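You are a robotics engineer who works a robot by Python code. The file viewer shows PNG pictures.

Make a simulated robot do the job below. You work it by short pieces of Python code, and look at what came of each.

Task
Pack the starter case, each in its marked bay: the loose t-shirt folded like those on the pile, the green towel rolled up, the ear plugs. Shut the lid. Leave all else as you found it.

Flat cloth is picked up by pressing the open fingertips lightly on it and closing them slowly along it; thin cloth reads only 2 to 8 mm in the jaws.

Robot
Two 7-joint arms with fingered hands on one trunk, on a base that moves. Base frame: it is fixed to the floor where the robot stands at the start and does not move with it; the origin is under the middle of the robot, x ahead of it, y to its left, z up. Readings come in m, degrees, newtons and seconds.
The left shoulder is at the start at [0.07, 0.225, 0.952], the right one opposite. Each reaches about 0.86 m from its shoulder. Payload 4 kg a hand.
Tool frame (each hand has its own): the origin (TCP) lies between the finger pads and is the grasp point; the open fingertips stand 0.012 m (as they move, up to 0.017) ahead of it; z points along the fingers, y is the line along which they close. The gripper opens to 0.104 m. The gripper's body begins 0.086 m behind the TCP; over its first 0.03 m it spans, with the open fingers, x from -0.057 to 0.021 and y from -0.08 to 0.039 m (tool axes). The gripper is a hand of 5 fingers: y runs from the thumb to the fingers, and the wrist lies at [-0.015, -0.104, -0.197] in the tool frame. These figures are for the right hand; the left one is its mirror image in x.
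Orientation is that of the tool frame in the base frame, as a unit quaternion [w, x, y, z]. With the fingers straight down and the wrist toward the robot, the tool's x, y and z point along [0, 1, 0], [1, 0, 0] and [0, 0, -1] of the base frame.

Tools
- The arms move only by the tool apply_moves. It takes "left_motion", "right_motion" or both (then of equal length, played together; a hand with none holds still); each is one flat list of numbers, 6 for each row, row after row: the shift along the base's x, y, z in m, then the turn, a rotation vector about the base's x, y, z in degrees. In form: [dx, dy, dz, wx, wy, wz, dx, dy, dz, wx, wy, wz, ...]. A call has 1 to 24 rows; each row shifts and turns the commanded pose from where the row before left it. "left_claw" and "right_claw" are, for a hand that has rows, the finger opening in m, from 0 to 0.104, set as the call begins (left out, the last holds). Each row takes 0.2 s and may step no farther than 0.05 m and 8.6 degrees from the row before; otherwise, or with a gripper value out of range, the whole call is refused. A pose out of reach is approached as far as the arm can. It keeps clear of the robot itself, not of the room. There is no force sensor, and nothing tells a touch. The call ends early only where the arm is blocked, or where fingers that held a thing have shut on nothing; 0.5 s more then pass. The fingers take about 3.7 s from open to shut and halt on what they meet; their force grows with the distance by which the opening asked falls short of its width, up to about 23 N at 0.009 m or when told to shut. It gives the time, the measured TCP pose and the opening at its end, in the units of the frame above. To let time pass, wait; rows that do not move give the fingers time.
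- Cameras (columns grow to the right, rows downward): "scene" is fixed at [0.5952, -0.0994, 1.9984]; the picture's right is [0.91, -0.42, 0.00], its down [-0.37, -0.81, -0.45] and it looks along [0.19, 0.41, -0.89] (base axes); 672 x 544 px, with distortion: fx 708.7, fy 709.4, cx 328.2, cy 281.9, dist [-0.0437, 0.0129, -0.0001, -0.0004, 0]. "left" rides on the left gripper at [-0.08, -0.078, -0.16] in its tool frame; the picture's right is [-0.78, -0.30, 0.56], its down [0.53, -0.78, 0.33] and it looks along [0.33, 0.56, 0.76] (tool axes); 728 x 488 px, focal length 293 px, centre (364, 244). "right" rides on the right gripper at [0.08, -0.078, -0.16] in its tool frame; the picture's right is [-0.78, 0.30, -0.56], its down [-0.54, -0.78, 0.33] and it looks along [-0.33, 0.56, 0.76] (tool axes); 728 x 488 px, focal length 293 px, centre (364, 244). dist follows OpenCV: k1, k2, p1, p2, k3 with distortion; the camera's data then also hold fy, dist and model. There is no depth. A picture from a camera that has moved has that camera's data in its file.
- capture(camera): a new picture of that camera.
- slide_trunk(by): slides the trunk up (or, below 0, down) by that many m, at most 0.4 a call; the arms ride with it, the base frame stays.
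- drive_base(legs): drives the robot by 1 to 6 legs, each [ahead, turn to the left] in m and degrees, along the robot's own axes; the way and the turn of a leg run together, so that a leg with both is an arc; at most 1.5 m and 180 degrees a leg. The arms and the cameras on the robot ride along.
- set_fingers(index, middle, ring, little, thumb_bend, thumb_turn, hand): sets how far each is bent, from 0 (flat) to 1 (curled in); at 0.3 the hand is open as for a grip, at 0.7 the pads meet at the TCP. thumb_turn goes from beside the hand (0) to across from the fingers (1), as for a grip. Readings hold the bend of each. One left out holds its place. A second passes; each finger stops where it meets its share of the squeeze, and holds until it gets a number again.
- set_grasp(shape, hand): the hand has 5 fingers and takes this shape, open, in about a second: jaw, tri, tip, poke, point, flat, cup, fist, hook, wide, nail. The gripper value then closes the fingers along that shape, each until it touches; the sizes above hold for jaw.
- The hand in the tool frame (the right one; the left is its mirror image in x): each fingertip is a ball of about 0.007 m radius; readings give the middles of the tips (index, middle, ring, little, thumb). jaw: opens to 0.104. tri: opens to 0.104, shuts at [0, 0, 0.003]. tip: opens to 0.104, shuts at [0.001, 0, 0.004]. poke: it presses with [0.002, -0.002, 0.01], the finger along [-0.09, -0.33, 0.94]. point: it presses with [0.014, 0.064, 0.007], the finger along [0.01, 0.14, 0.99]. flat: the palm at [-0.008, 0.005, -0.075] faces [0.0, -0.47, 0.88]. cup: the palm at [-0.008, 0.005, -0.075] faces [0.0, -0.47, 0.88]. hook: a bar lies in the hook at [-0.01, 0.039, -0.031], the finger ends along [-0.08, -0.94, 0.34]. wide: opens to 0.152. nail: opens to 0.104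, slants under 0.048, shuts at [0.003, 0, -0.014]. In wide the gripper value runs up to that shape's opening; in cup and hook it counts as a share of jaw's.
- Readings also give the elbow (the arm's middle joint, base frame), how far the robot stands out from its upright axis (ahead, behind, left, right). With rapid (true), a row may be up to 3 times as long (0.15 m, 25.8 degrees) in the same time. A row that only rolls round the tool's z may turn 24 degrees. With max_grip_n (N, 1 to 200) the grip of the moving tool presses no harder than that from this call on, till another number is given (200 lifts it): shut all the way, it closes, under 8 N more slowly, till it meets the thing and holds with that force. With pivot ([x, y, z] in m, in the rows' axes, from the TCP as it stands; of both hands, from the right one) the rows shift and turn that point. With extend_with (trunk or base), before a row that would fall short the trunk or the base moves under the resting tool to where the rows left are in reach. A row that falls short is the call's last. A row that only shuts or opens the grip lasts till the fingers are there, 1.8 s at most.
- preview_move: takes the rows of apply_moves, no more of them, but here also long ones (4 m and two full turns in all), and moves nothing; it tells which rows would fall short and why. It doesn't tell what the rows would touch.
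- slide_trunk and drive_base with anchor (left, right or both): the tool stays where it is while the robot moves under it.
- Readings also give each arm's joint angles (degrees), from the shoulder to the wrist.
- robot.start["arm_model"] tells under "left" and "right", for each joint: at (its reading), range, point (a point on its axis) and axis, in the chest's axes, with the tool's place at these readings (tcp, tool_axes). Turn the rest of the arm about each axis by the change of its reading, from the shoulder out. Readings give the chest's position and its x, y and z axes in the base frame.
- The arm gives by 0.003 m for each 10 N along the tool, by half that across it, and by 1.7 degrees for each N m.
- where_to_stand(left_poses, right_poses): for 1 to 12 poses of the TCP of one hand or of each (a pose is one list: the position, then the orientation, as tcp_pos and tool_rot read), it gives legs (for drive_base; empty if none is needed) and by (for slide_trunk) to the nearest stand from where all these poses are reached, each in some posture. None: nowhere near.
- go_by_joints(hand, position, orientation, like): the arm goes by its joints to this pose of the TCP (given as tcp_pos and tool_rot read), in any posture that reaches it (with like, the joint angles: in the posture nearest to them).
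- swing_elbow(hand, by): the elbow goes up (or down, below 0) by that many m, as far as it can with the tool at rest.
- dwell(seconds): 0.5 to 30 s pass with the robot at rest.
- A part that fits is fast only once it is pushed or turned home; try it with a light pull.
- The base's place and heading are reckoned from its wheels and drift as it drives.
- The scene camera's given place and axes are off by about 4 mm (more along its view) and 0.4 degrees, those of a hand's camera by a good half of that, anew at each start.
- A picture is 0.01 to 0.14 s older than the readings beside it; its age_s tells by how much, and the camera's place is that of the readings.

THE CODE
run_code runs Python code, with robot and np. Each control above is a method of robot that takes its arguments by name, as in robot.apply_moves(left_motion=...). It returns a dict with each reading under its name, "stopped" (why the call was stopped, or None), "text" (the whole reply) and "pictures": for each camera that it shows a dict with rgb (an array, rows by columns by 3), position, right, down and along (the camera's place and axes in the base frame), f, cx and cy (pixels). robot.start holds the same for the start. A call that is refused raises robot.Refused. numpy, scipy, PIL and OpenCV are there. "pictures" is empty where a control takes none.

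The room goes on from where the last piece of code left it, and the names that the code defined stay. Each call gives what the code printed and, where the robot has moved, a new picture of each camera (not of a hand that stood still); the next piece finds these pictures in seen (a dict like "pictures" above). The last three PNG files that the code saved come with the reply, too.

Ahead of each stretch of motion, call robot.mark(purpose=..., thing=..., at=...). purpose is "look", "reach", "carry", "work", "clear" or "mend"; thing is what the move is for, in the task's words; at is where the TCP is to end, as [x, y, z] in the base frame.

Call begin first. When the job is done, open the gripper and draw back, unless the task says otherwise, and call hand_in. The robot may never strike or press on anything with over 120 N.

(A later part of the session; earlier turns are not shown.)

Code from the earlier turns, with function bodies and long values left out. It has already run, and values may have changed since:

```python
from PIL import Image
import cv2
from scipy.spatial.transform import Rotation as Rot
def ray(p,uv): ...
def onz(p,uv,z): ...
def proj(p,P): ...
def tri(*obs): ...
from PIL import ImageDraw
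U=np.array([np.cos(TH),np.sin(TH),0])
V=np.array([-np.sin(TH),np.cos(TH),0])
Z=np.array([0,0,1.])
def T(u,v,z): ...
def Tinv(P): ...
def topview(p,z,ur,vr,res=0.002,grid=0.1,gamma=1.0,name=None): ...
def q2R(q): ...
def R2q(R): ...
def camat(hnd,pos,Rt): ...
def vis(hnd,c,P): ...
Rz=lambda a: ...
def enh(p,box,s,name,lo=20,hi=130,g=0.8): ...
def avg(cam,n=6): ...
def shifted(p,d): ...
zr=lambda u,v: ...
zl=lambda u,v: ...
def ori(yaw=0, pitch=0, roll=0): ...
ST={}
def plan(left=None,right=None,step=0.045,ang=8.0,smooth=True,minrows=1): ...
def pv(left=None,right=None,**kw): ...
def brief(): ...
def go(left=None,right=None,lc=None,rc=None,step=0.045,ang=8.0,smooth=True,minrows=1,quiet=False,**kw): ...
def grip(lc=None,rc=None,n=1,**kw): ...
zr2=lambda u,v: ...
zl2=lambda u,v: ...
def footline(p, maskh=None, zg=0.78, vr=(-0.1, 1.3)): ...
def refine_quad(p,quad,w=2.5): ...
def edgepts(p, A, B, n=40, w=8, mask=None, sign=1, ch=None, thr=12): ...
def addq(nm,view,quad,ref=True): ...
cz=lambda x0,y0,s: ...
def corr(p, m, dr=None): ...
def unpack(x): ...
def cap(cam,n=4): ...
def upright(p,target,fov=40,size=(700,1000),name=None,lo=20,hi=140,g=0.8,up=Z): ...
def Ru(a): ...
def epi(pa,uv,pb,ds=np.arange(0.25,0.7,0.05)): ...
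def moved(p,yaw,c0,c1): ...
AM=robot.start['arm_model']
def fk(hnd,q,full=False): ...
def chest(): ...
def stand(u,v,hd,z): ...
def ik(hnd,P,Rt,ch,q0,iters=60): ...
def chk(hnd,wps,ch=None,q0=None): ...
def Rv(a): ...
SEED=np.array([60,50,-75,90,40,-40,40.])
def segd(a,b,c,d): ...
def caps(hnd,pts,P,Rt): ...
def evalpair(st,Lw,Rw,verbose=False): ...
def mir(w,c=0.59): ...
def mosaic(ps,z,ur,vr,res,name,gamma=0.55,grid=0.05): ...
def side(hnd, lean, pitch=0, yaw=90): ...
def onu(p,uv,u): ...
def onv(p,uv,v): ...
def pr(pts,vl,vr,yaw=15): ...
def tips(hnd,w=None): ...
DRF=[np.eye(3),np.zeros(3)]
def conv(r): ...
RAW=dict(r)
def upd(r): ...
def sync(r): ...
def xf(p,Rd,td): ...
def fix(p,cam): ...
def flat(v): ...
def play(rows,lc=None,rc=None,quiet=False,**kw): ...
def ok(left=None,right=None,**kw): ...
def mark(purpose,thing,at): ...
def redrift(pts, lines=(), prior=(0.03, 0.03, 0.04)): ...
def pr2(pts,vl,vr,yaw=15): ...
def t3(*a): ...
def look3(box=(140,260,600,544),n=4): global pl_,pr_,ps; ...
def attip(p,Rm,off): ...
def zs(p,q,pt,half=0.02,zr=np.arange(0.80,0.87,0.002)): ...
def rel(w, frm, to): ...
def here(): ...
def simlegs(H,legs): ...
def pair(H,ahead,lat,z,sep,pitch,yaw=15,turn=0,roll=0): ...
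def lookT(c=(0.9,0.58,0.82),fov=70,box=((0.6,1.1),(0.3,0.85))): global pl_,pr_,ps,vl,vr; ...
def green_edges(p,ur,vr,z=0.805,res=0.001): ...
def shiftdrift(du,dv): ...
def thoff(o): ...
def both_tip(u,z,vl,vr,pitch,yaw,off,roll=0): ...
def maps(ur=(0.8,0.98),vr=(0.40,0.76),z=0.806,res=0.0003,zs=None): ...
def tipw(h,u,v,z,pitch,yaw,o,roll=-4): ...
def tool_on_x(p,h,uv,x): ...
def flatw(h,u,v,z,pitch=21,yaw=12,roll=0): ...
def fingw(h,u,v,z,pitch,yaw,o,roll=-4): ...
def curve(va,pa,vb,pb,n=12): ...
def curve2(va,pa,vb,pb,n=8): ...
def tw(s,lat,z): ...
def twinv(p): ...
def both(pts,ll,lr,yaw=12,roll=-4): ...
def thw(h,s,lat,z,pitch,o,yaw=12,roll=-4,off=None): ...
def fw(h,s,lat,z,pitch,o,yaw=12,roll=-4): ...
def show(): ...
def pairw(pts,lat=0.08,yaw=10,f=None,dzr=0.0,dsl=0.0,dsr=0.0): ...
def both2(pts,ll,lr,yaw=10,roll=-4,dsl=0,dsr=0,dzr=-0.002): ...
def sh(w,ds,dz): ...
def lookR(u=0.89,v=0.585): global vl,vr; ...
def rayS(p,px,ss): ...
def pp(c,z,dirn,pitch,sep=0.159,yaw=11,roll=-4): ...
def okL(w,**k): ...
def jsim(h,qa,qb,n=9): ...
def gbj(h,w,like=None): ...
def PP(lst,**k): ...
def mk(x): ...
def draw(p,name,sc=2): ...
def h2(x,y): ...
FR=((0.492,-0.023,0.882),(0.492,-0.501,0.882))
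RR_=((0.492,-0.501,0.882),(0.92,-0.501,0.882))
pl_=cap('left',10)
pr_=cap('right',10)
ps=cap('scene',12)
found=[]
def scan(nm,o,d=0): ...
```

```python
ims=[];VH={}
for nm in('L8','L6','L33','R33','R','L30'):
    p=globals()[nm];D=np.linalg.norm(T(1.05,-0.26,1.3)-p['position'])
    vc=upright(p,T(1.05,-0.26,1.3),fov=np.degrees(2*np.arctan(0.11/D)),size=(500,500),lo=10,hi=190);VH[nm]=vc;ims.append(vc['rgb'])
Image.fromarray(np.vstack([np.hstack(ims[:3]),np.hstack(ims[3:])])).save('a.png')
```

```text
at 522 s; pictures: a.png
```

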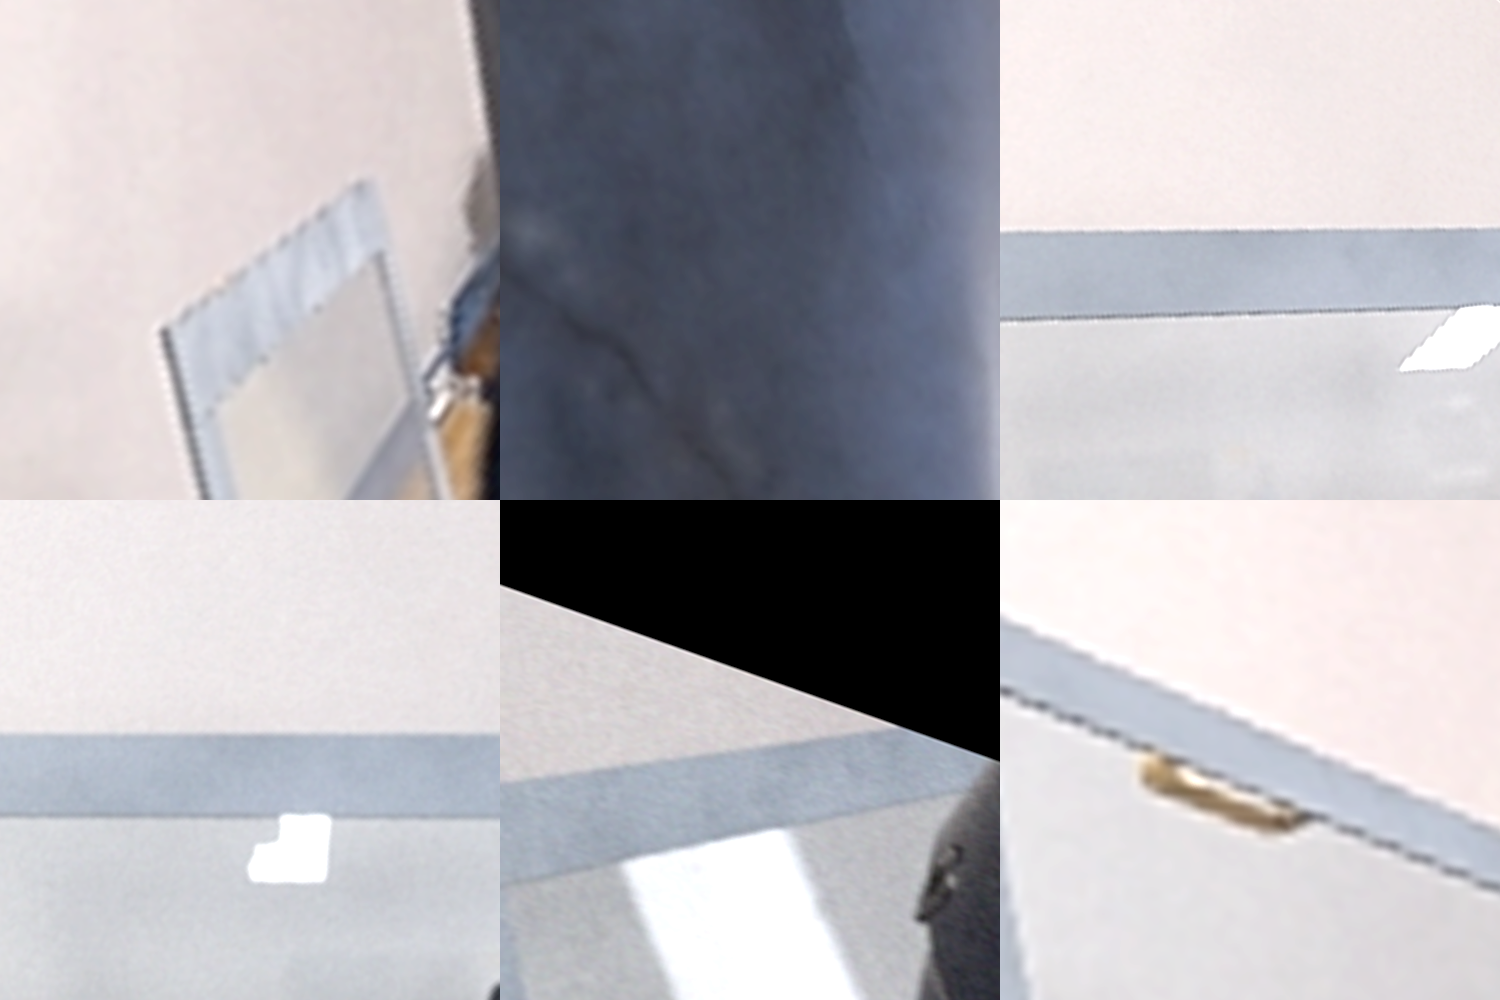

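```python
def uzline(p,uv):
    o,d=ray(p,np.array(uv,float));o=Tinv(o);d=Tinv(d);d2=np.array([d[0],d[2]]);return np.array([o[0],o[2]]),d2/np.linalg.norm(d2),o,d
def cross2(a,b):
    t=np.linalg.solve(np.stack([a[1],-b[1]],1),b[0]-a[0]);return a[0]+t[0]*a[1]
s8=lambda x,y:(540+(x+.5)/8-.5,150+(y+.5)/8-.5)
E=cross2(uzline(ps,s8(450,425)),uzline(VH['L30'],(250,225)));B=cross2(uzline(ps,s8(470,385)),uzline(VH['L30'],(215,302)))
print('edge',E,'bar',B)
rr=np.array([0.245,0.9695]);nn=np.array([0.9695,-0.245]);print('from edge',-(B-E)@rr,'height',(B-E)@nn)
for xy in((200,225),(720,565),(120,210),(757,600)):
    print(Tinv(onu(ps,np.array(s8(*xy)),B[0])).round(4))
print('bar dia',np.linalg.norm(onu(ps,np.array(s8(485,357)),B[0])-onu(ps,np.array(s8(452,412)),B[0]))*0.61)
print('edge L33',cross2(uzline(ps,s8(450,425)),uzline(VH['L33'],(250,230))),cross2(uzline(ps,s8(450,425)),uzline(VH['R33'],(250,234))))
```

```text
edge [1.0372 1.3047] bar [1.0662 1.2781]
from edge 0.018753583201684135 height 0.03467118984782921
[ 1.0662 -0.213   1.2756]
[ 1.0662 -0.3051  1.2742]
[ 1.0662 -0.2009  1.2683]
[ 1.0662 -0.3124  1.272 ]
bar dia 0.009164457836738069
edge L33 [1.0336 1.3094] [1.0349 1.3077]
at 522 s; pictures: none, as the robot has not moved
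```

```python
HG=np.array([0.925,0,0.885]);MM=np.stack([U,V,Z],1)
def lidpose(th,rho,v0,psi,tau):
    t=np.radians(th);r=np.array([-np.cos(t),0,np.sin(t)]);n=np.array([np.sin(t),0,np.cos(t)]);ps_=np.radians(psi);ta=np.radians(tau)
    z0=-r*np.cos(ps_)-np.array([0,1,0])*np.sin(ps_);z=z0*np.cos(ta)+n*np.sin(ta);y=n*np.cos(ta)-z0*np.sin(ta)
    return (tuple(HG+rho*r+0.002*n+[0,v0,0]),MM@np.stack([np.cross(y,z),y,z],1))
RG=np.array(AM['left']['range'])
def evalone(h,st,W,q0,verbose=False):
    ch=stand(*st);q=np.array(q0,float);worst=0;mg=999;low=9
    for w in W:
        q,e,a,p=ik(h,T(*w[0]),w[1],ch,q);worst=max(worst,e,a/300);rg=np.array(AM[h]['range']);mg=min(mg,(q-rg[:,0]).min(),(rg[:,1]-q).min());low=min(low,p[3][2])
        if verbose: print(q.round(0),round(e,3),round(a,1),'elbow',p[3].round(2),'wrist',p[5].round(2))
    return round(worst,3),round(mg),round(low,2),q
H0=here();print(H0,SEED)
for hd in(-58.8,-45,-35,-25,-15):
  for z in(1.1,1.2,1.29):
    st=(H0[0],H0[1],hd,z)
    a=evalone('left',st,[((0.788,0.222,0.92),ori(-15,10)),((0.788,0.222,0.812),ori(-15,10))],SEED)
    out=[evalone('left',st,[((0.8,-0.1,0.97),ori((y-15)/2,10)),((0.855,-0.44,0.95),ori(y,10)),((0.855,-0.44,0.815),ori(y,10))],a[3])[:3] for y in(-10,-90)]
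    print(hd,z,a[:3],out)
```

```text
(np.float64(0.21459986224114305), np.float64(-0.062383653162201846), np.float64(-58.80333125458483), np.float64(1.2898999999999998)) [ 60.  50. -75.  90.  40. -40.  40.]
-58.8 1.1 (np.float64(0.117), 3, np.float64(1.28)) [(np.float64(0.131), 3, np.float64(1.21)), (np.float64(0.0), 11, np.float64(0.97))]
-58.8 1.2 (np.float64(0.092), 3, np.float64(1.2)) [(np.float64(0.021), 3, np.float64(1.06)), (np.float64(0.169), 3, np.float64(1.3))]
-58.8 1.29 (np.float64(0.065), 3, np.float64(1.21)) [(np.float64(0.0), 7, np.float64(1.15)), (np.float64(0.0), 17, np.float64(1.12))]
-45 1.1 (np.float64(0.035), 3, np.float64(1.19)) [(np.float64(0.0), 7, np.float64(0.99)), (np.float64(0.219), 3, np.float64(1.21))]
-45 1.2 (np.float64(0.0), 11, np.float64(1.21)) [(np.float64(0.0), 7, np.float64(1.07)), (np.float64(0.0), 15, np.float64(1.02))]
-45 1.29 (np.float64(0.059), 3, np.float64(1.2)) [(np.float64(0.0), 13, np.float64(1.14)), (np.float64(0.001), 14, np.float64(1.12))]
-35 1.1 (np.float64(0.0), 11, np.float64(1.16)) [(np.float64(0.0), 14, np.float64(1.02)), (np.float64(0.0), 20, np.float64(0.99))]
-35 1.2 (np.float64(0.0), 20, np.float64(1.24)) [(np.float64(0.0), 14, np.float64(1.06)), (np.float64(0.001), 14, np.float64(1.07))]
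-35 1.29 (np.float64(0.0), 18, np.float64(1.28)) [(np.float64(0.013), 13, np.float64(1.12)), (np.float64(0.033), 3, np.float64(1.14))]
-25 1.1 (np.float64(0.0), 18, np.float64(1.14)) [(np.float64(0.001), 6, np.float64(1.02)), (np.float64(0.014), 3, np.float64(1.05))]
-25 1.2 (np.float64(0.0), 22, np.float64(1.21)) [(np.float64(0.087), 3, np.float64(1.09)), (np.float64(0.035), 3, np.float64(1.1))]
-25 1.29 (np.float64(0.0), 30, np.float64(1.24)) [(np.float64(0.065), 3, np.float64(1.13)), (np.float64(0.066), 3, np.float64(1.14))]
-15 1.1 (np.float64(0.0), 22, np.float64(1.1)) [(np.float64(0.226), 3, np.float64(1.03)), (np.float64(0.057), 3, np.float64(1.04))]
-15 1.2 (np.float64(0.0), 25, np.float64(1.16)) [(np.float64(0.229), 3, np.float64(1.08)), (np.float64(0.071), 3, np.float64(1.09))]
-15 1.29 (np.float64(0.0), 33, np.float64(1.19)) [(np.float64(0.236), 3, np.float64(1.13)), (np.float64(0.098), 3, np.float64(1.14))]
at 522 s; pictures: none, as the robot has not moved
```

```python
res=[]
for hd in(-40,-35):
 for z in(1.2,1.3):
  for psi,rho,v0 in((0,0.422,-0.08),(30,0.42,-0.04),(45,0.42,-0.036),(70,0.40,-0.035),(90,0.40,-0.035),(90,0.33,-0.035)):
    W=[lidpose(th,rho,v0,psi,np.interp(th,[3,104],[-28,20])) for th in np.linspace(104,3,8)]
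    a=evalone('left',(H0[0],H0[1],hd,z),W,SEED)
    print(hd,z,psi,rho,[float(x) for x in a[:3]],'wrist end',(np.array(W[-1][0])+Tinv(W[-1][1]@np.array([0.015,-0.104,-0.197]))).round(2))
```

```text
-40 1.2 0 0.422 [0.223, 3.0, 1.28] wrist end [ 0.28 -0.06  0.92]
-40 1.2 30 0.42 [0.314, 3.0, 1.01] wrist end [0.32 0.08 0.92]
-40 1.2 45 0.42 [0.223, 3.0, 1.04] wrist end [0.36 0.13 0.92]
-40 1.2 70 0.4 [0.113, 3.0, 1.14] wrist end [0.46 0.18 0.91]
-40 1.2 90 0.4 [0.02, 3.0, 1.13] wrist end [0.54 0.19 0.91]
-40 1.2 90 0.33 [0.001, 12.0, 1.1] wrist end [0.61 0.19 0.9 ]
-40 1.3 0 0.422 [0.251, 3.0, 1.12] wrist end [ 0.28 -0.06  0.92]
-40 1.3 30 0.42 [0.301, 3.0, 1.08] wrist end [0.32 0.08 0.92]
-40 1.3 45 0.42 [0.202, 3.0, 1.1] wrist end [0.36 0.13 0.92]
-40 1.3 70 0.4 [0.043, 3.0, 1.16] wrist end [0.46 0.18 0.91]
-40 1.3 90 0.4 [0.001, 10.0, 1.18] wrist end [0.54 0.19 0.91]
-40 1.3 90 0.33 [0.002, 3.0, 1.16] wrist end [0.61 0.19 0.9 ]
-35 1.2 0 0.422 [0.214, 3.0, 1.28] wrist end [ 0.28 -0.06  0.92]
-35 1.2 30 0.42 [0.329, 3.0, 1.01] wrist end [0.32 0.08 0.92]
-35 1.2 45 0.42 [0.239, 3.0, 1.05] wrist end [0.36 0.13 0.92]
-35 1.2 70 0.4 [0.133, 3.0, 1.14] wrist end [0.46 0.18 0.91]
-35 1.2 90 0.4 [0.017, 3.0, 1.13] wrist end [0.54 0.19 0.91]
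-35 1.2 90 0.33 [0.001, 12.0, 1.09] wrist end [0.61 0.19 0.9 ]
-35 1.3 0 0.422 [0.251, 3.0, 1.11] wrist end [ 0.28 -0.06  0.92]
-35 1.3 30 0.42 [0.334, 3.0, 1.07] wrist end [0.32 0.08 0.92]
-35 1.3 45 0.42 [0.238, 3.0, 1.1] wrist end [0.36 0.13 0.92]
-35 1.3 70 0.4 [0.047, 3.0, 1.16] wrist end [0.46 0.18 0.91]
-35 1.3 90 0.4 [0.001, 7.0, 1.16] wrist end [0.54 0.19 0.91]
-35 1.3 90 0.33 [0.0, 21.0, 1.07] wrist end [0.61 0.19 0.9 ]
at 522 s; pictures: none, as the robot has not moved
```

```python
def rawpose(w):
    P=DRF[0].T@(T(*w[0])-DRF[1]);x,y,z,w_=Rot.from_matrix(DRF[0].T@w[1]).as_quat();return [float(a) for a in(*P,w_,x,y,z)]
Wp=[((0.788,0.222,0.93),ori(-15,10)),((0.788,0.222,0.812),ori(-15,10)),((0.855,-0.44,0.815),ori(-90,10))]
Wl=[lidpose(th,0.36,-0.035,90,np.interp(th,[3,104],[-28,20])) for th in np.linspace(104,3,5)]
for W in(Wp,Wl,Wp+Wl):
    r=robot.where_to_stand(left_poses=[rawpose(w) for w in W]);print(r['text'][:400])
for hd in(-42,-40,-38):
  for z in(1.22,1.25,1.29):
    st=(H0[0],H0[1],hd,z)
    a=evalone('left',st,Wp[:2],[60,70,-90,90,40,-60,40])
    out=[[float(x) for x in evalone('left',st,[((0.8,-0.1,0.97),ori((y-15)/2,10)),((0.855,-0.44,0.95),ori(y,10)),((0.855,-0.44,0.815),ori(y,10))],a[3])[:3]] for y in(-10,-90)]
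    print(hd,z,[float(x) for x in a[:3]],a[3].round(0),out)
```

```text
legs: [[0.0, 45.0], [0.1061, 0.0], [0.0, -45.0]]
by: 0.0
legs: []
by: 0.0
legs: [[0.0, 45.0], [0.1061, 0.0], [0.0, -45.0]]
by: 0.0
-42 1.22 [0.0, 10.0, 1.21] [  90.  125. -137.  111.  -15.  -15.   99.] [[0.0, 10.0, 1.09], [0.0, 17.0, 1.07]]
-42 1.25 [0.008, 3.0, 1.2] [ 100.  127. -144.  106.  -14.  -14.   93.] [[0.0, 12.0, 1.12], [0.0, 19.0, 1.08]]
-42 1.29 [0.081, 3.0, 1.21] [ 110.  130. -144.  101.  -12.  -12.   85.] [[0.0, 15.0, 1.13], [0.01, 14.0, 1.12]]
-40 1.22 [0.0, 11.0, 1.21] [  87.  120. -136.  111.  -20.  -17.  106.] [[0.0, 11.0, 1.09], [0.0, 18.0, 1.07]]
-40 1.25 [0.016, 3.0, 1.21] [  98.  122. -144.  107.  -20.  -16.  102.] [[0.0, 13.0, 1.11], [0.001, 14.0, 1.1]]
-40 1.29 [0.103, 3.0, 1.22] [ 108.  124. -144.  102.  -25.  -15.  102.] [[0.001, 16.0, 1.12], [0.018, 17.0, 1.11]]
-38 1.22 [0.0, 15.0, 1.23] [  79.  114. -132.  111.  -28.  -20.  119.] [[0.0, 13.0, 1.08], [0.001, 19.0, 1.07]]
-38 1.25 [0.001, 4.0, 1.24] [  87.  111. -143.  107.  -36.  -22.  127.] [[0.0, 14.0, 1.11], [0.005, 9.0, 1.11]]
-38 1.29 [0.001, 12.0, 1.29] [ 12.  93. -88. 100. -51. -39. 160.] [[0.002, 14.0, 1.12], [0.024, 17.0, 1.12]]
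at 522 s; pictures: scene
```

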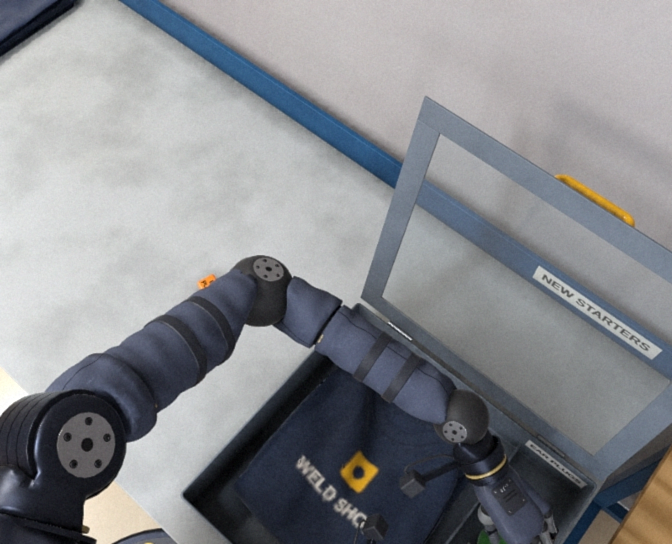

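```python
def toolplane(p,h,x0,name,res=0.0002,yr=(-0.09,0.08),zr=(-0.10,0.02)):
    P=np.array(ST[h+'_tcp_pos']);Rt=q2R(ST[h+'_tool_rot'])
    ys=np.arange(yr[0],yr[1],res);zs=np.arange(zr[0],zr[1],res);yy,zz=np.meshgrid(ys,zs)
    W=P+np.stack([np.full(yy.size,x0),yy.ravel(),zz.ravel()],1)@Rt.T
    q=np.nan_to_num(proj(p,W),nan=-1e4).reshape(*yy.shape,2).astype(np.float32)
    im=cv2.remap(p['rgb'],q[...,0],q[...,1],cv2.INTER_CUBIC);im=Image.fromarray((255*np.clip(im/150.,0,1)**0.6).astype(np.uint8));d=ImageDraw.Draw(im,'RGBA')
    for y in np.arange(yr[0],yr[1],0.01): X=(y-yr[0])/res;d.line([(X,0),(X,im.height)],fill=(255,255,0,90));d.text((X+1,0),'%d'%round(y*1000),fill=(255,0,0,255))
    for z in np.arange(zr[0],zr[1],0.01): Y=(z-zr[0])/res;d.line([(0,Y),(im.width,Y)],fill=(255,255,0,90));d.text((0,Y+1),'%d'%round(z*1000),fill=(255,0,0,255))
    im.save(name)
toolplane(pl_,'right',0.004,'a.png');toolplane(pr_,'left',-0.004,'b.png');print(ST['right_fingertips'])
```

```text
[[0.0064, 0.0252, 0.0039], [-0.0114, 0.0251, 0.004], [-0.0281, 0.0257, -0.0008], [-0.0423, 0.0269, -0.0121], [0.0003, -0.026, 0.0026]]
at 522 s; pictures: a.png, b.png
```

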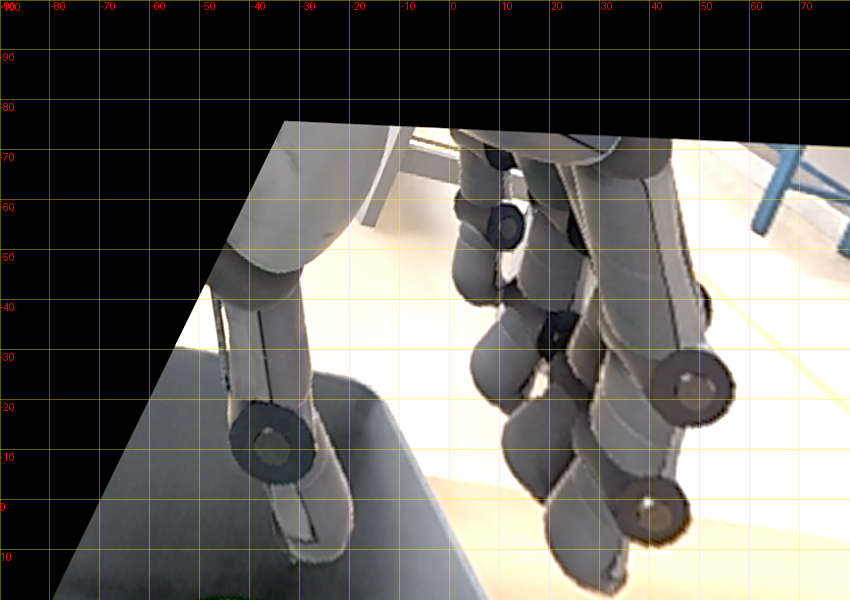

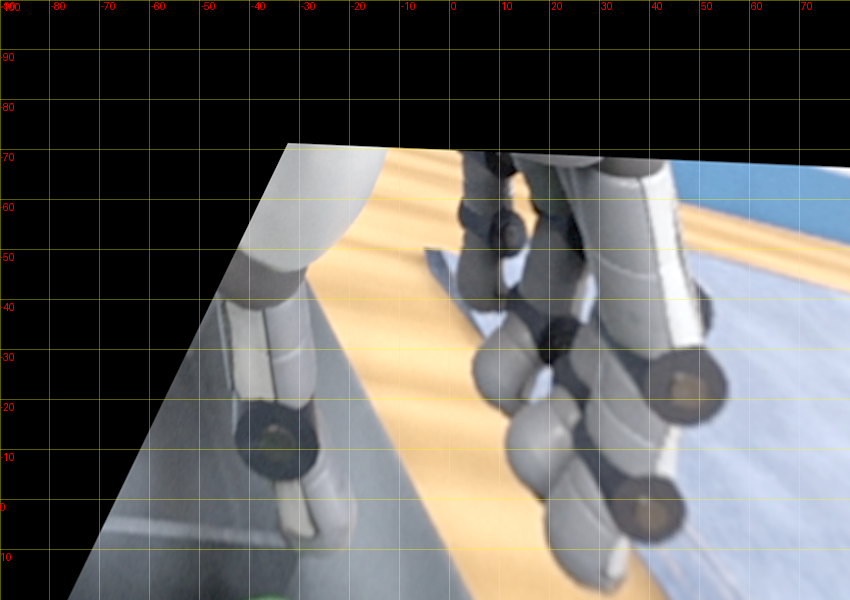

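```python
TURN=23.0
def pre(w,turn=TURN):
    c=np.array(H0[:2])-[0.002,0];a=np.radians(-turn);M=np.array([[np.cos(a),-np.sin(a)],[np.sin(a),np.cos(a)]])
    return ((*(c+M@(np.array(w[0][:2])-c)),w[0][2]),Rz(-turn)@w[1])
GP=lambda yaw:ori(yaw,5,10)
Lh=pre(((0.76,0.228,0.96),GP(-15)));Rh=pre(((0.385,-0.55,1.02),ori(-15,25,0)))
print(Lh[0],Rh[0])
Lw=[((0.75,-0.30,0.985),ori(-85,15,0)),Lh];Rw=[((0.46,-0.48,1.01),ori(-66,22,2)),Rh]
print(ok(Lw,Rw))
print(evalone('left',H0,Lw,ST['left_joint angles'],True));print(evalone('right',H0,Rw,ST['right_joint angles'],True))
st=(H0[0],H0[1],H0[2]+TURN,1.29)
print(evalone('left',st,[((0.76,0.228,0.96),GP(-15)),((0.788,0.222,0.817),GP(-15)),((0.78,0,0.97),GP(-50)),((0.84,-0.44,0.95),GP(-90)),((0.855,-0.44,0.8185),GP(-90))],ST['left_joint angles'],True))
```

```text
(np.float64(0.8299462783236103), np.float64(-0.008970364624847092), 0.96) (np.float64(0.18076814031429017), np.float64(-0.578598967427368), 1.02)
(True, 'ok 11')
[ 30.  87. -55. 117.  59. -18.  19.] 0.0 0.0 elbow [0.74 0.14 1.26] wrist [ 0.75 -0.15  1.15]
[ 48. 118. -99. 128.   1. -31.  95.] 0.0 0.0 elbow [0.65 0.24 1.38] wrist [0.72 0.05 1.15]
(np.float64(0.0), 16, np.float64(1.26), array([ 47.8819, 118.2119, -98.5151, 127.6338,   1.0385, -31.3013,  94.9105]))
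[  36.   14.  -67.  120.  -18. -102.   69.] 0.0 0.0 elbow [ 0.11 -0.44  1.03] wrist [ 0.37 -0.33  1.15]
[ 20.  98. -57. 136. -23. -23. 102.] 0.0 0.0 elbow [-0.22 -0.41  1.32] wrist [ 0.03 -0.48  1.15]
(np.float64(0.0), 8, np.float64(1.03), array([ 19.8718,  97.5441, -57.2324, 135.7345, -22.871 , -23.1414, 102.4781]))
[  53.  119. -101.  128.    4.  -31.   90.] 0.0 0.0 elbow [0.48 0.39 1.37] wrist [0.64 0.24 1.15]
[  54.   93. -119.  106.  -22.  -37.  122.] 0.0 0.1 elbow [0.59 0.35 1.28] wrist [0.67 0.23 1.  ]
[ 54.  93. -84. 129.  29. -37.  51.] 0.0 0.0 elbow [0.6  0.35 1.29] wrist [0.69 0.08 1.16]
[ 71.  16. -80.  50.  83. -39. -29.] 0.0 0.0 elbow [ 0.69 -0.04  1.19] wrist [ 0.82 -0.32  1.14]
[ 62.  -5. -47.   5.  84. -34. -76.] 0.011 0.6 elbow [ 0.62 -0.13  1.15] wrist [ 0.82 -0.31  1.01]
(np.float64(0.011), 3, np.float64(1.15), array([ 61.8171,  -4.629 , -47.3584,   5.2103,  83.9307, -34.2161, -75.7379]))
at 522 s; pictures: scene
```

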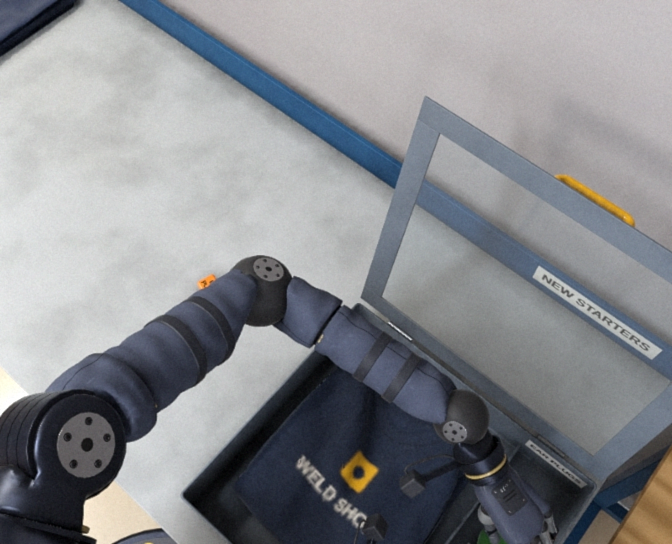

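```python
Rh=pre(((0.39,-0.55,1.0),ori(-20,30,0)))
Lw=[((0.75,-0.30,0.98),ori(-85,15,0)),Lh];Rw=[((0.46,-0.48,0.995),ori(-68,24,2)),Rh]
g,t_=ok(Lw,Rw);print(t_);assert g
mark('reach','ear plugs',(0.788,0.222,0.817))
go(Lw,Rw,step=0.04,ang=6.5)
r=robot.drive_base(legs=[[0,TURN]]);sync(r);print(r['stopped'],here());brief()
look3((140,220,420,420));draw(pl_,'l.png')
```

```text
ok 10
left [ 0.8293 -0.0097  0.9603] err [-0.0007 -0.0007  0.0003] 0.3 open 0.0366 q [42.7, 118.5, -95.8, 127.9, -3.4, -31.2, 100.9] elbow [0.65 0.23 1.39]
right [ 0.1852 -0.58    1.0006] err [-0.0002  0.0005  0.0006] 0.3 open 0.037 q [53.8, 91.8, -96.9, 135.1, -36.4, -32.9, 110.1] elbow [-0.22 -0.41  1.28]
t 525.1 chest [ 0.2144 -0.0624  1.2891] stopped None
None (np.float64(0.21397540398609083), np.float64(-0.06274428023785913), np.float64(-36.003331254584836), np.float64(1.2890999999999997))
left [0.7593 0.2254 0.9602] err [0. 0. 0.] 0.0 open 0.0366 q [42.6, 118.4, -95.7, 128.1, -3.0, -31.9, 100.9] elbow [0.5  0.38 1.39]
right [ 0.3886 -0.5505  1.    ] err [0. 0. 0.] 0.0 open 0.037 q [53.7, 91.8, -96.9, 135.1, -36.5, -33.0, 110.2] elbow [-0.05 -0.56  1.28]
t 526.8 chest [ 0.214  -0.0627  1.2891] stopped None
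at 527 s; pictures: scene, right, left, s.png, r.png, l.png
```

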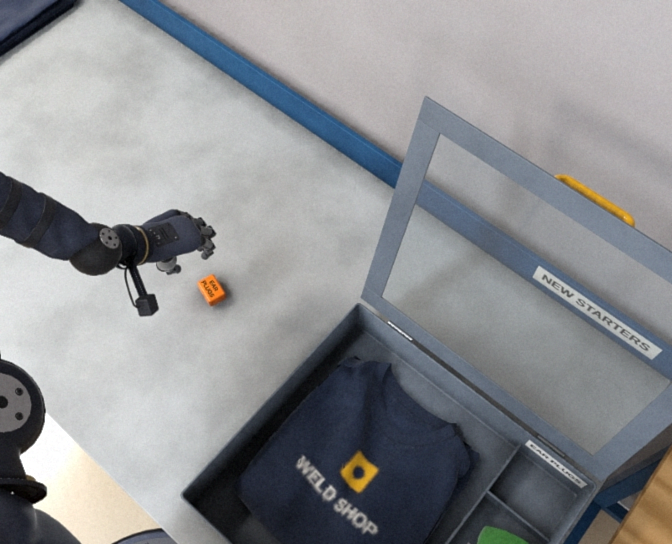

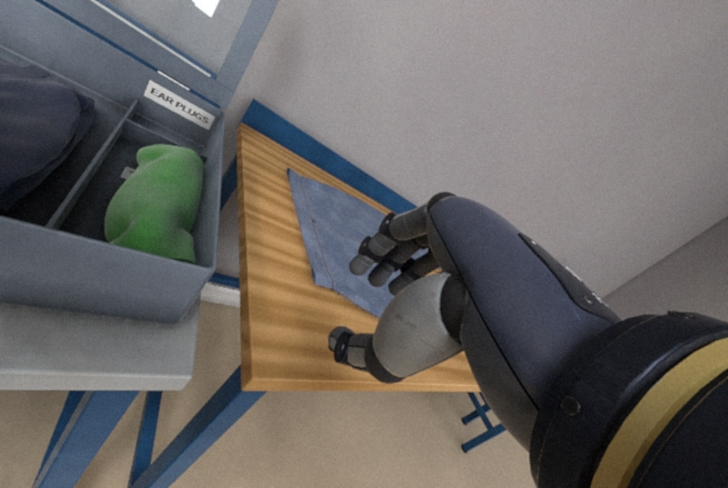

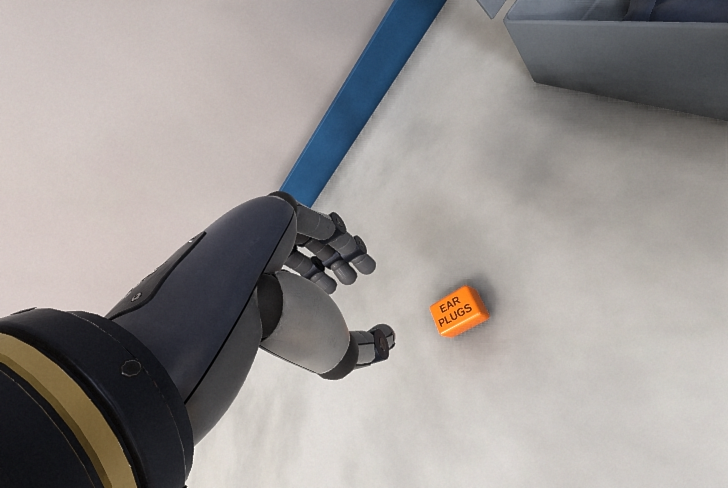

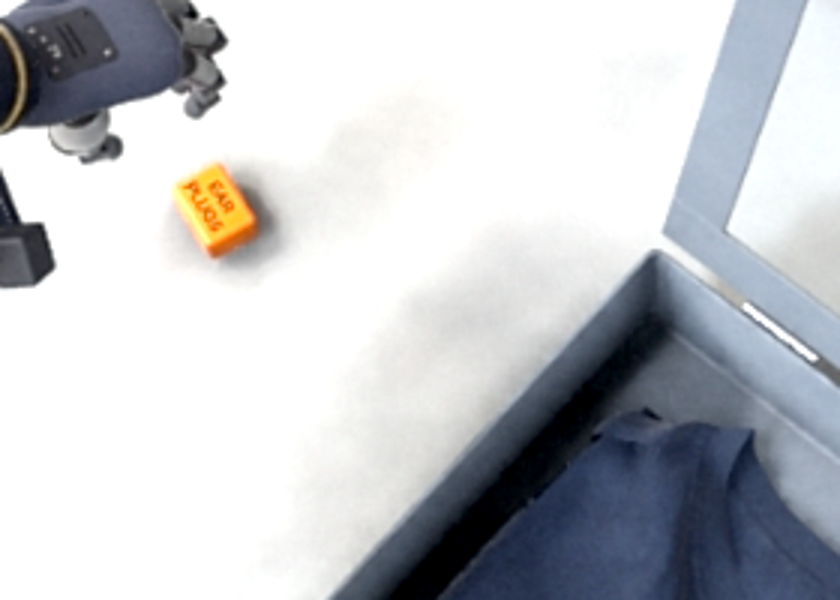

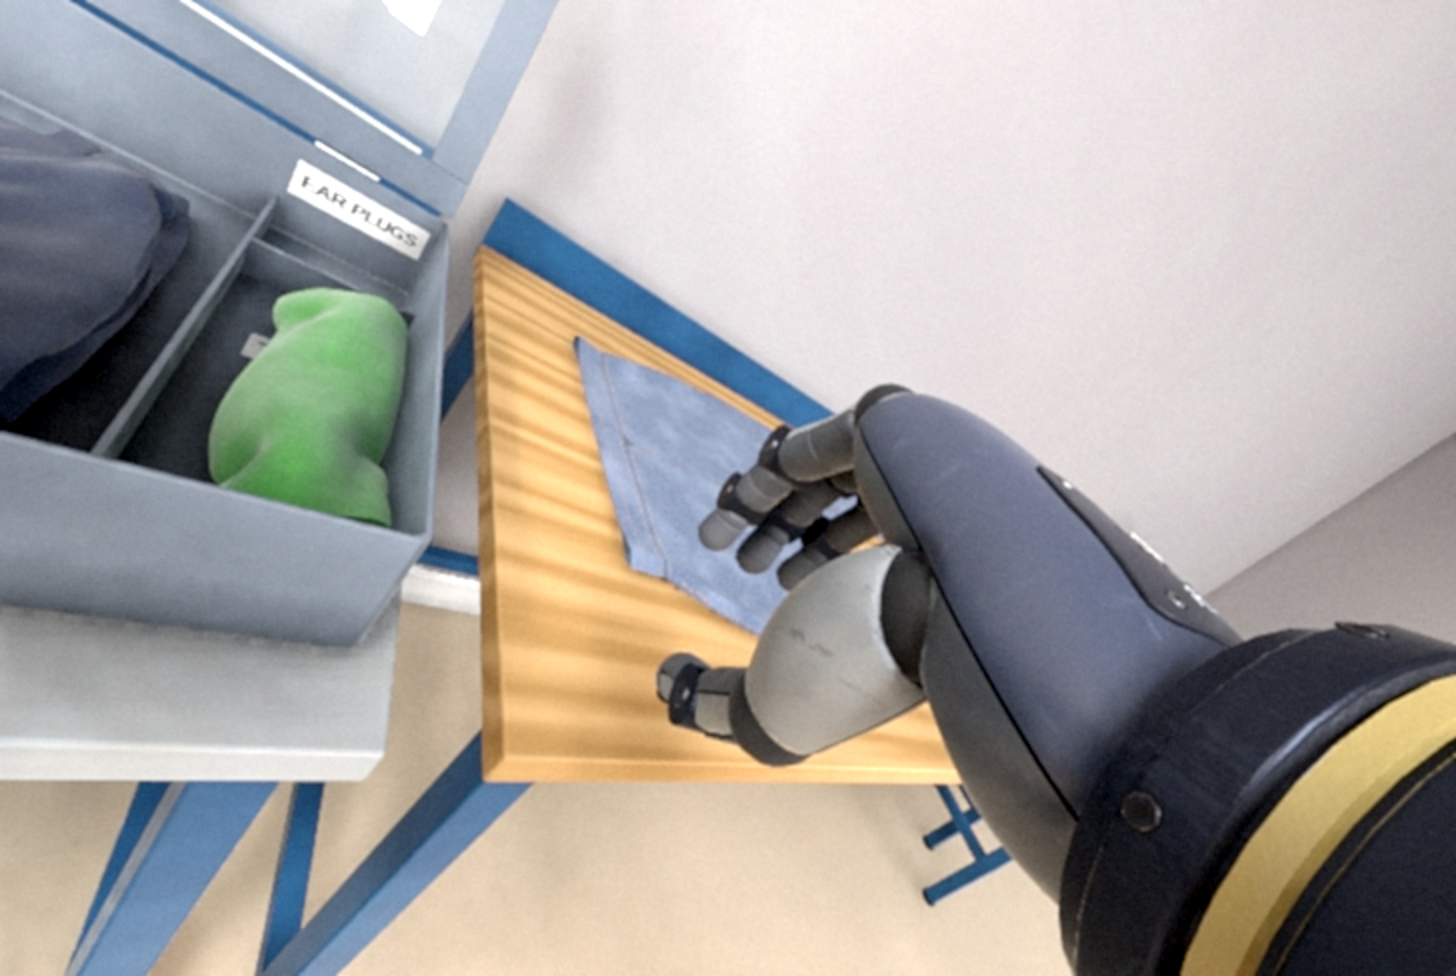

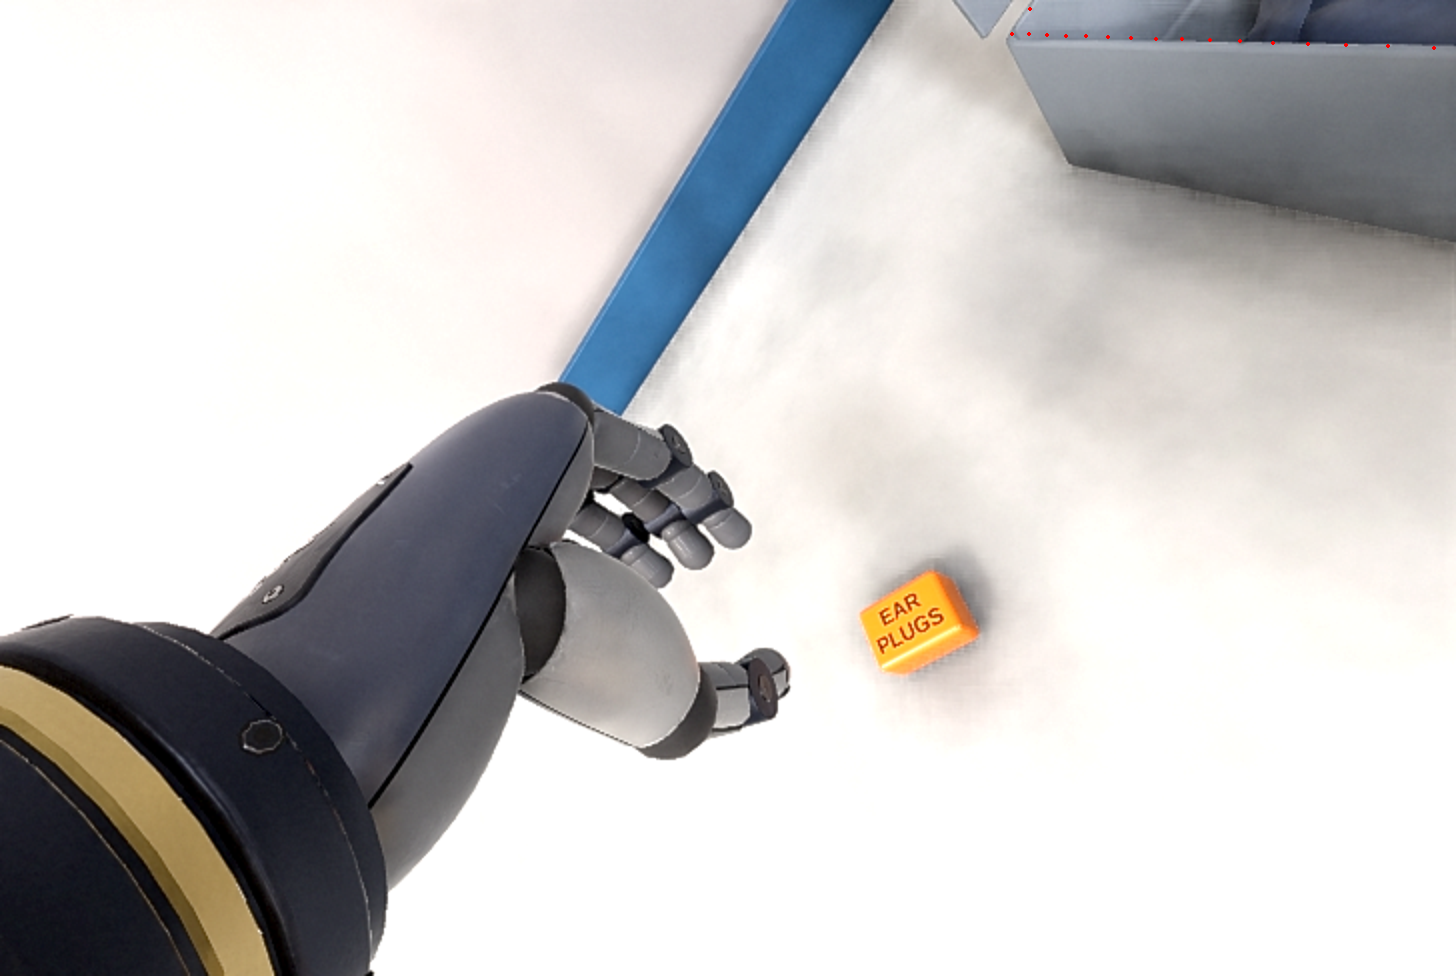

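```python
a=topview(pl_,0.823,(0.74,0.84),(0.17,0.27),res=0.0002,grid=0.01);b=topview(ps,0.823,(0.74,0.84),(0.17,0.27),res=0.0002,grid=0.01)
c=topview(pl_,0.801,(0.74,0.84),(0.17,0.27),res=0.0002,grid=0.01)
im=Image.new('RGB',(a.width*3,a.height));im.paste(a,(0,0));im.paste(b,(a.width,0));im.paste(c,(2*a.width,0));im.save('t.png');draw(pr_,'r.png')
```

```text
at 527 s; pictures: t.png, r.png
```

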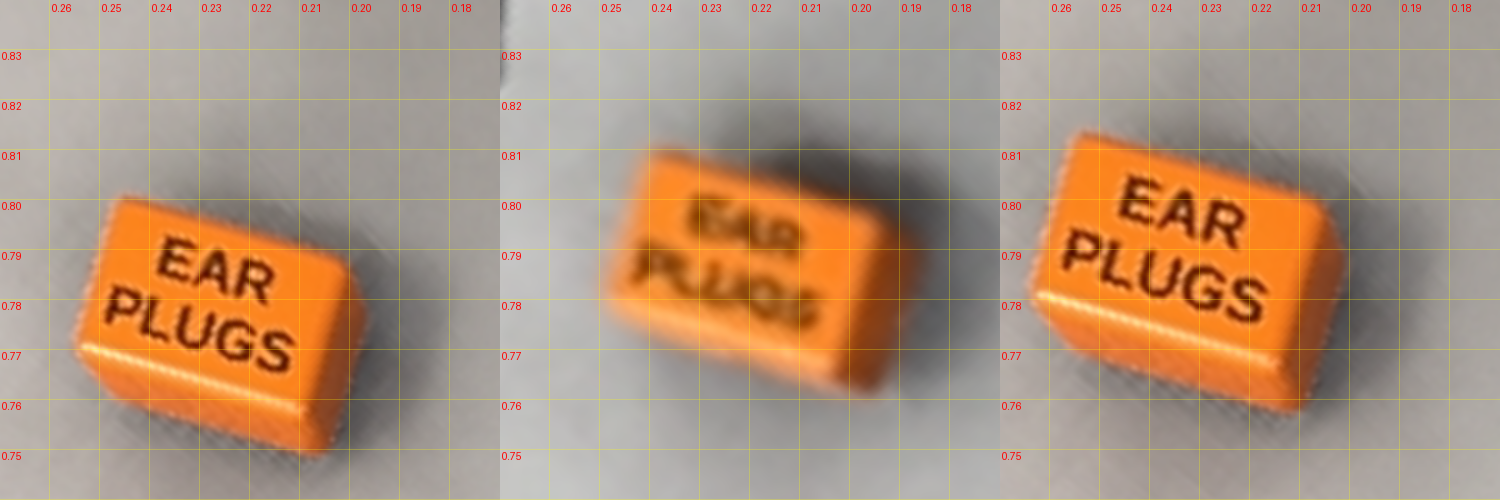

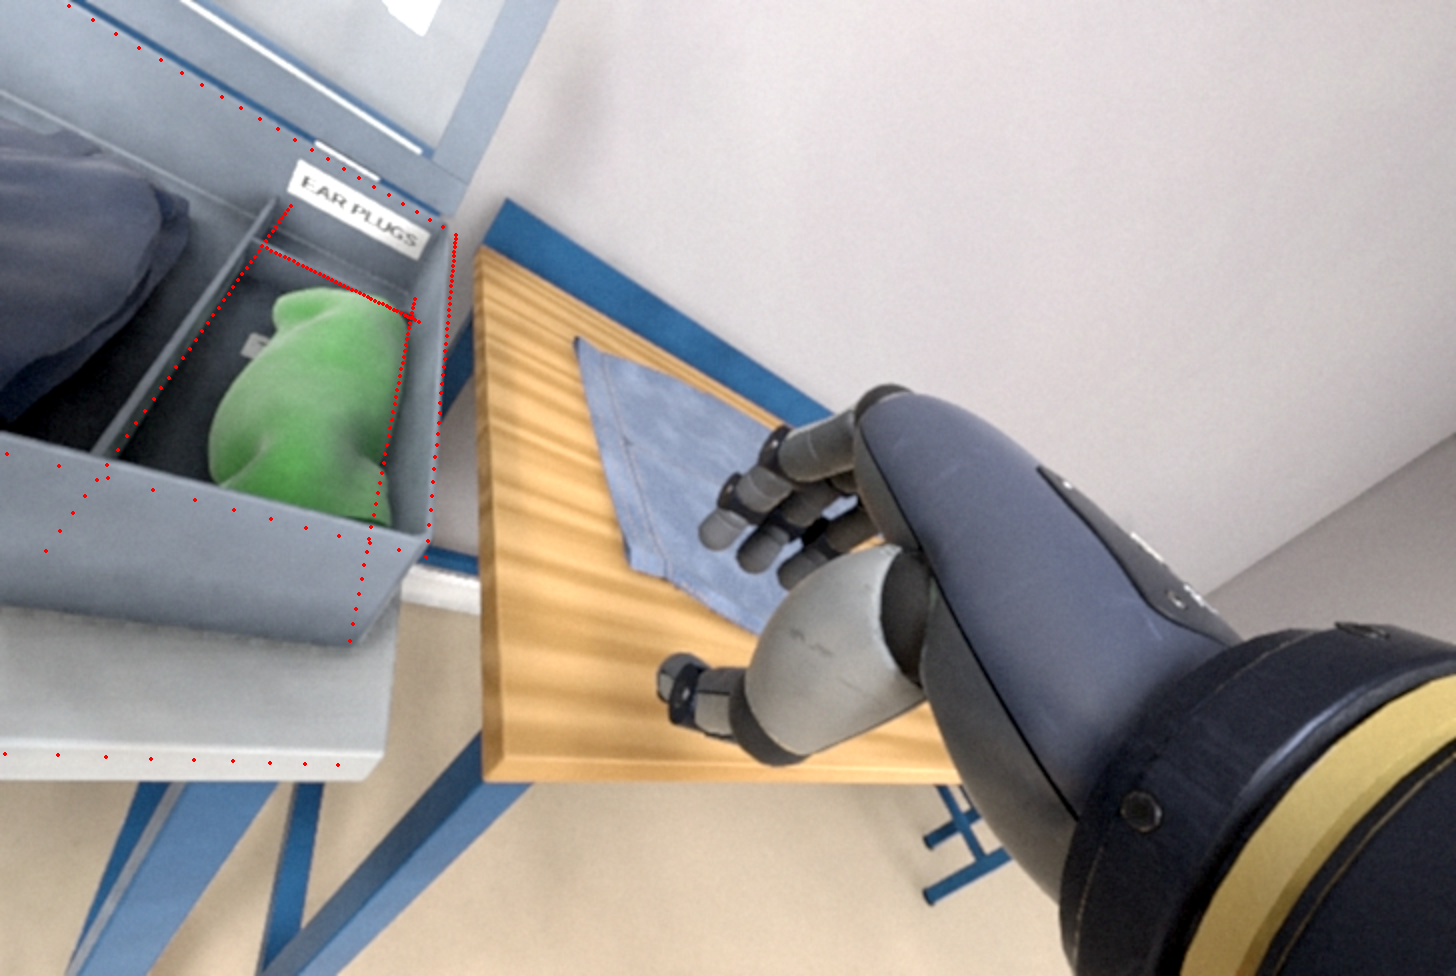

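```python
bx=[((0.801,0.246),(0.810,0.241)),((0.788,0.199),(0.797,0.194)),((0.757,0.208),(0.765,0.204)),((0.770,0.255),(0.780,0.250))]
pts=[(pl_,proj(pl_,T(*a,0.823))[0],(*b,0.823)) for a,b in bx]
pts+=[(pr_,h2(253,239),(0.817,-0.38,0.83)),(pr_,h2(428,539),(0.492,-0.501,0.882))]
lines=[(pr_,h2(10,436),*FR),(pr_,h2(300,510),*FR),(pr_,h2(437,440),*RR_),(pr_,h2(446,260),*RR_),(pl_,h2(1100,42),(0.492,-0.023,0.882),(0.92,-0.023,0.882)),(pl_,h2(1440,47),(0.492,-0.023,0.882),(0.92,-0.023,0.882))]
Rd,td=redrift(pts,lines);pl_=xf(pl_,Rd,td);pr_=xf(pr_,Rd,td);brief();print(here())
BC=np.mean([Tinv(Rd@T(*a,0.823)+td) for a,b in bx],0);print('box',BC)
draw(pr_,'r.png')
Rg=GP(-16);g0=np.array([BC[0],BC[1],0.8175])-Tinv(Rg@np.array([0.0025,0,0]))*[1,1,0]-Tinv(Rg@np.array([0,0,0.0035]))*[1,1,0];print(g0)
print(ok([(tuple(g0+[-0.004,0,0.06]),Rg),(tuple(g0),Rg)],None))
```

```text
drift [0.0013 0.0101] -1.5322755566142037 res [-0.3  0.7 -0.9 -0.4 -0.1  0.6 -0.2 -0.4  1.  -0.4  2.5  1.8] 0.6926745628936875
left [0.7681 0.2208 0.9602] err [ 0.  0. -0.] 0.0 open 0.0366 q [42.6, 118.4, -95.7, 128.1, -3.0, -31.9, 100.9] elbow [0.52 0.38 1.39]
right [ 0.3768 -0.5449  1.    ] err [-0. -0.  0.] 0.0 open 0.037 q [53.7, 91.8, -96.9, 135.1, -36.5, -33.0, 110.2] elbow [-0.06 -0.54  1.28]
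t 526.8 chest [ 0.2152 -0.0526  1.2891] stopped None
(np.float64(0.2152265855835201), np.float64(-0.05263832677526094), np.float64(-37.535606811199045), np.float64(1.2891))
box [0.7878 0.2219 0.823 ]
[0.7867 0.219  0.8175]
(True, 'ok 4')
at 527 s; pictures: scene, r.png
```

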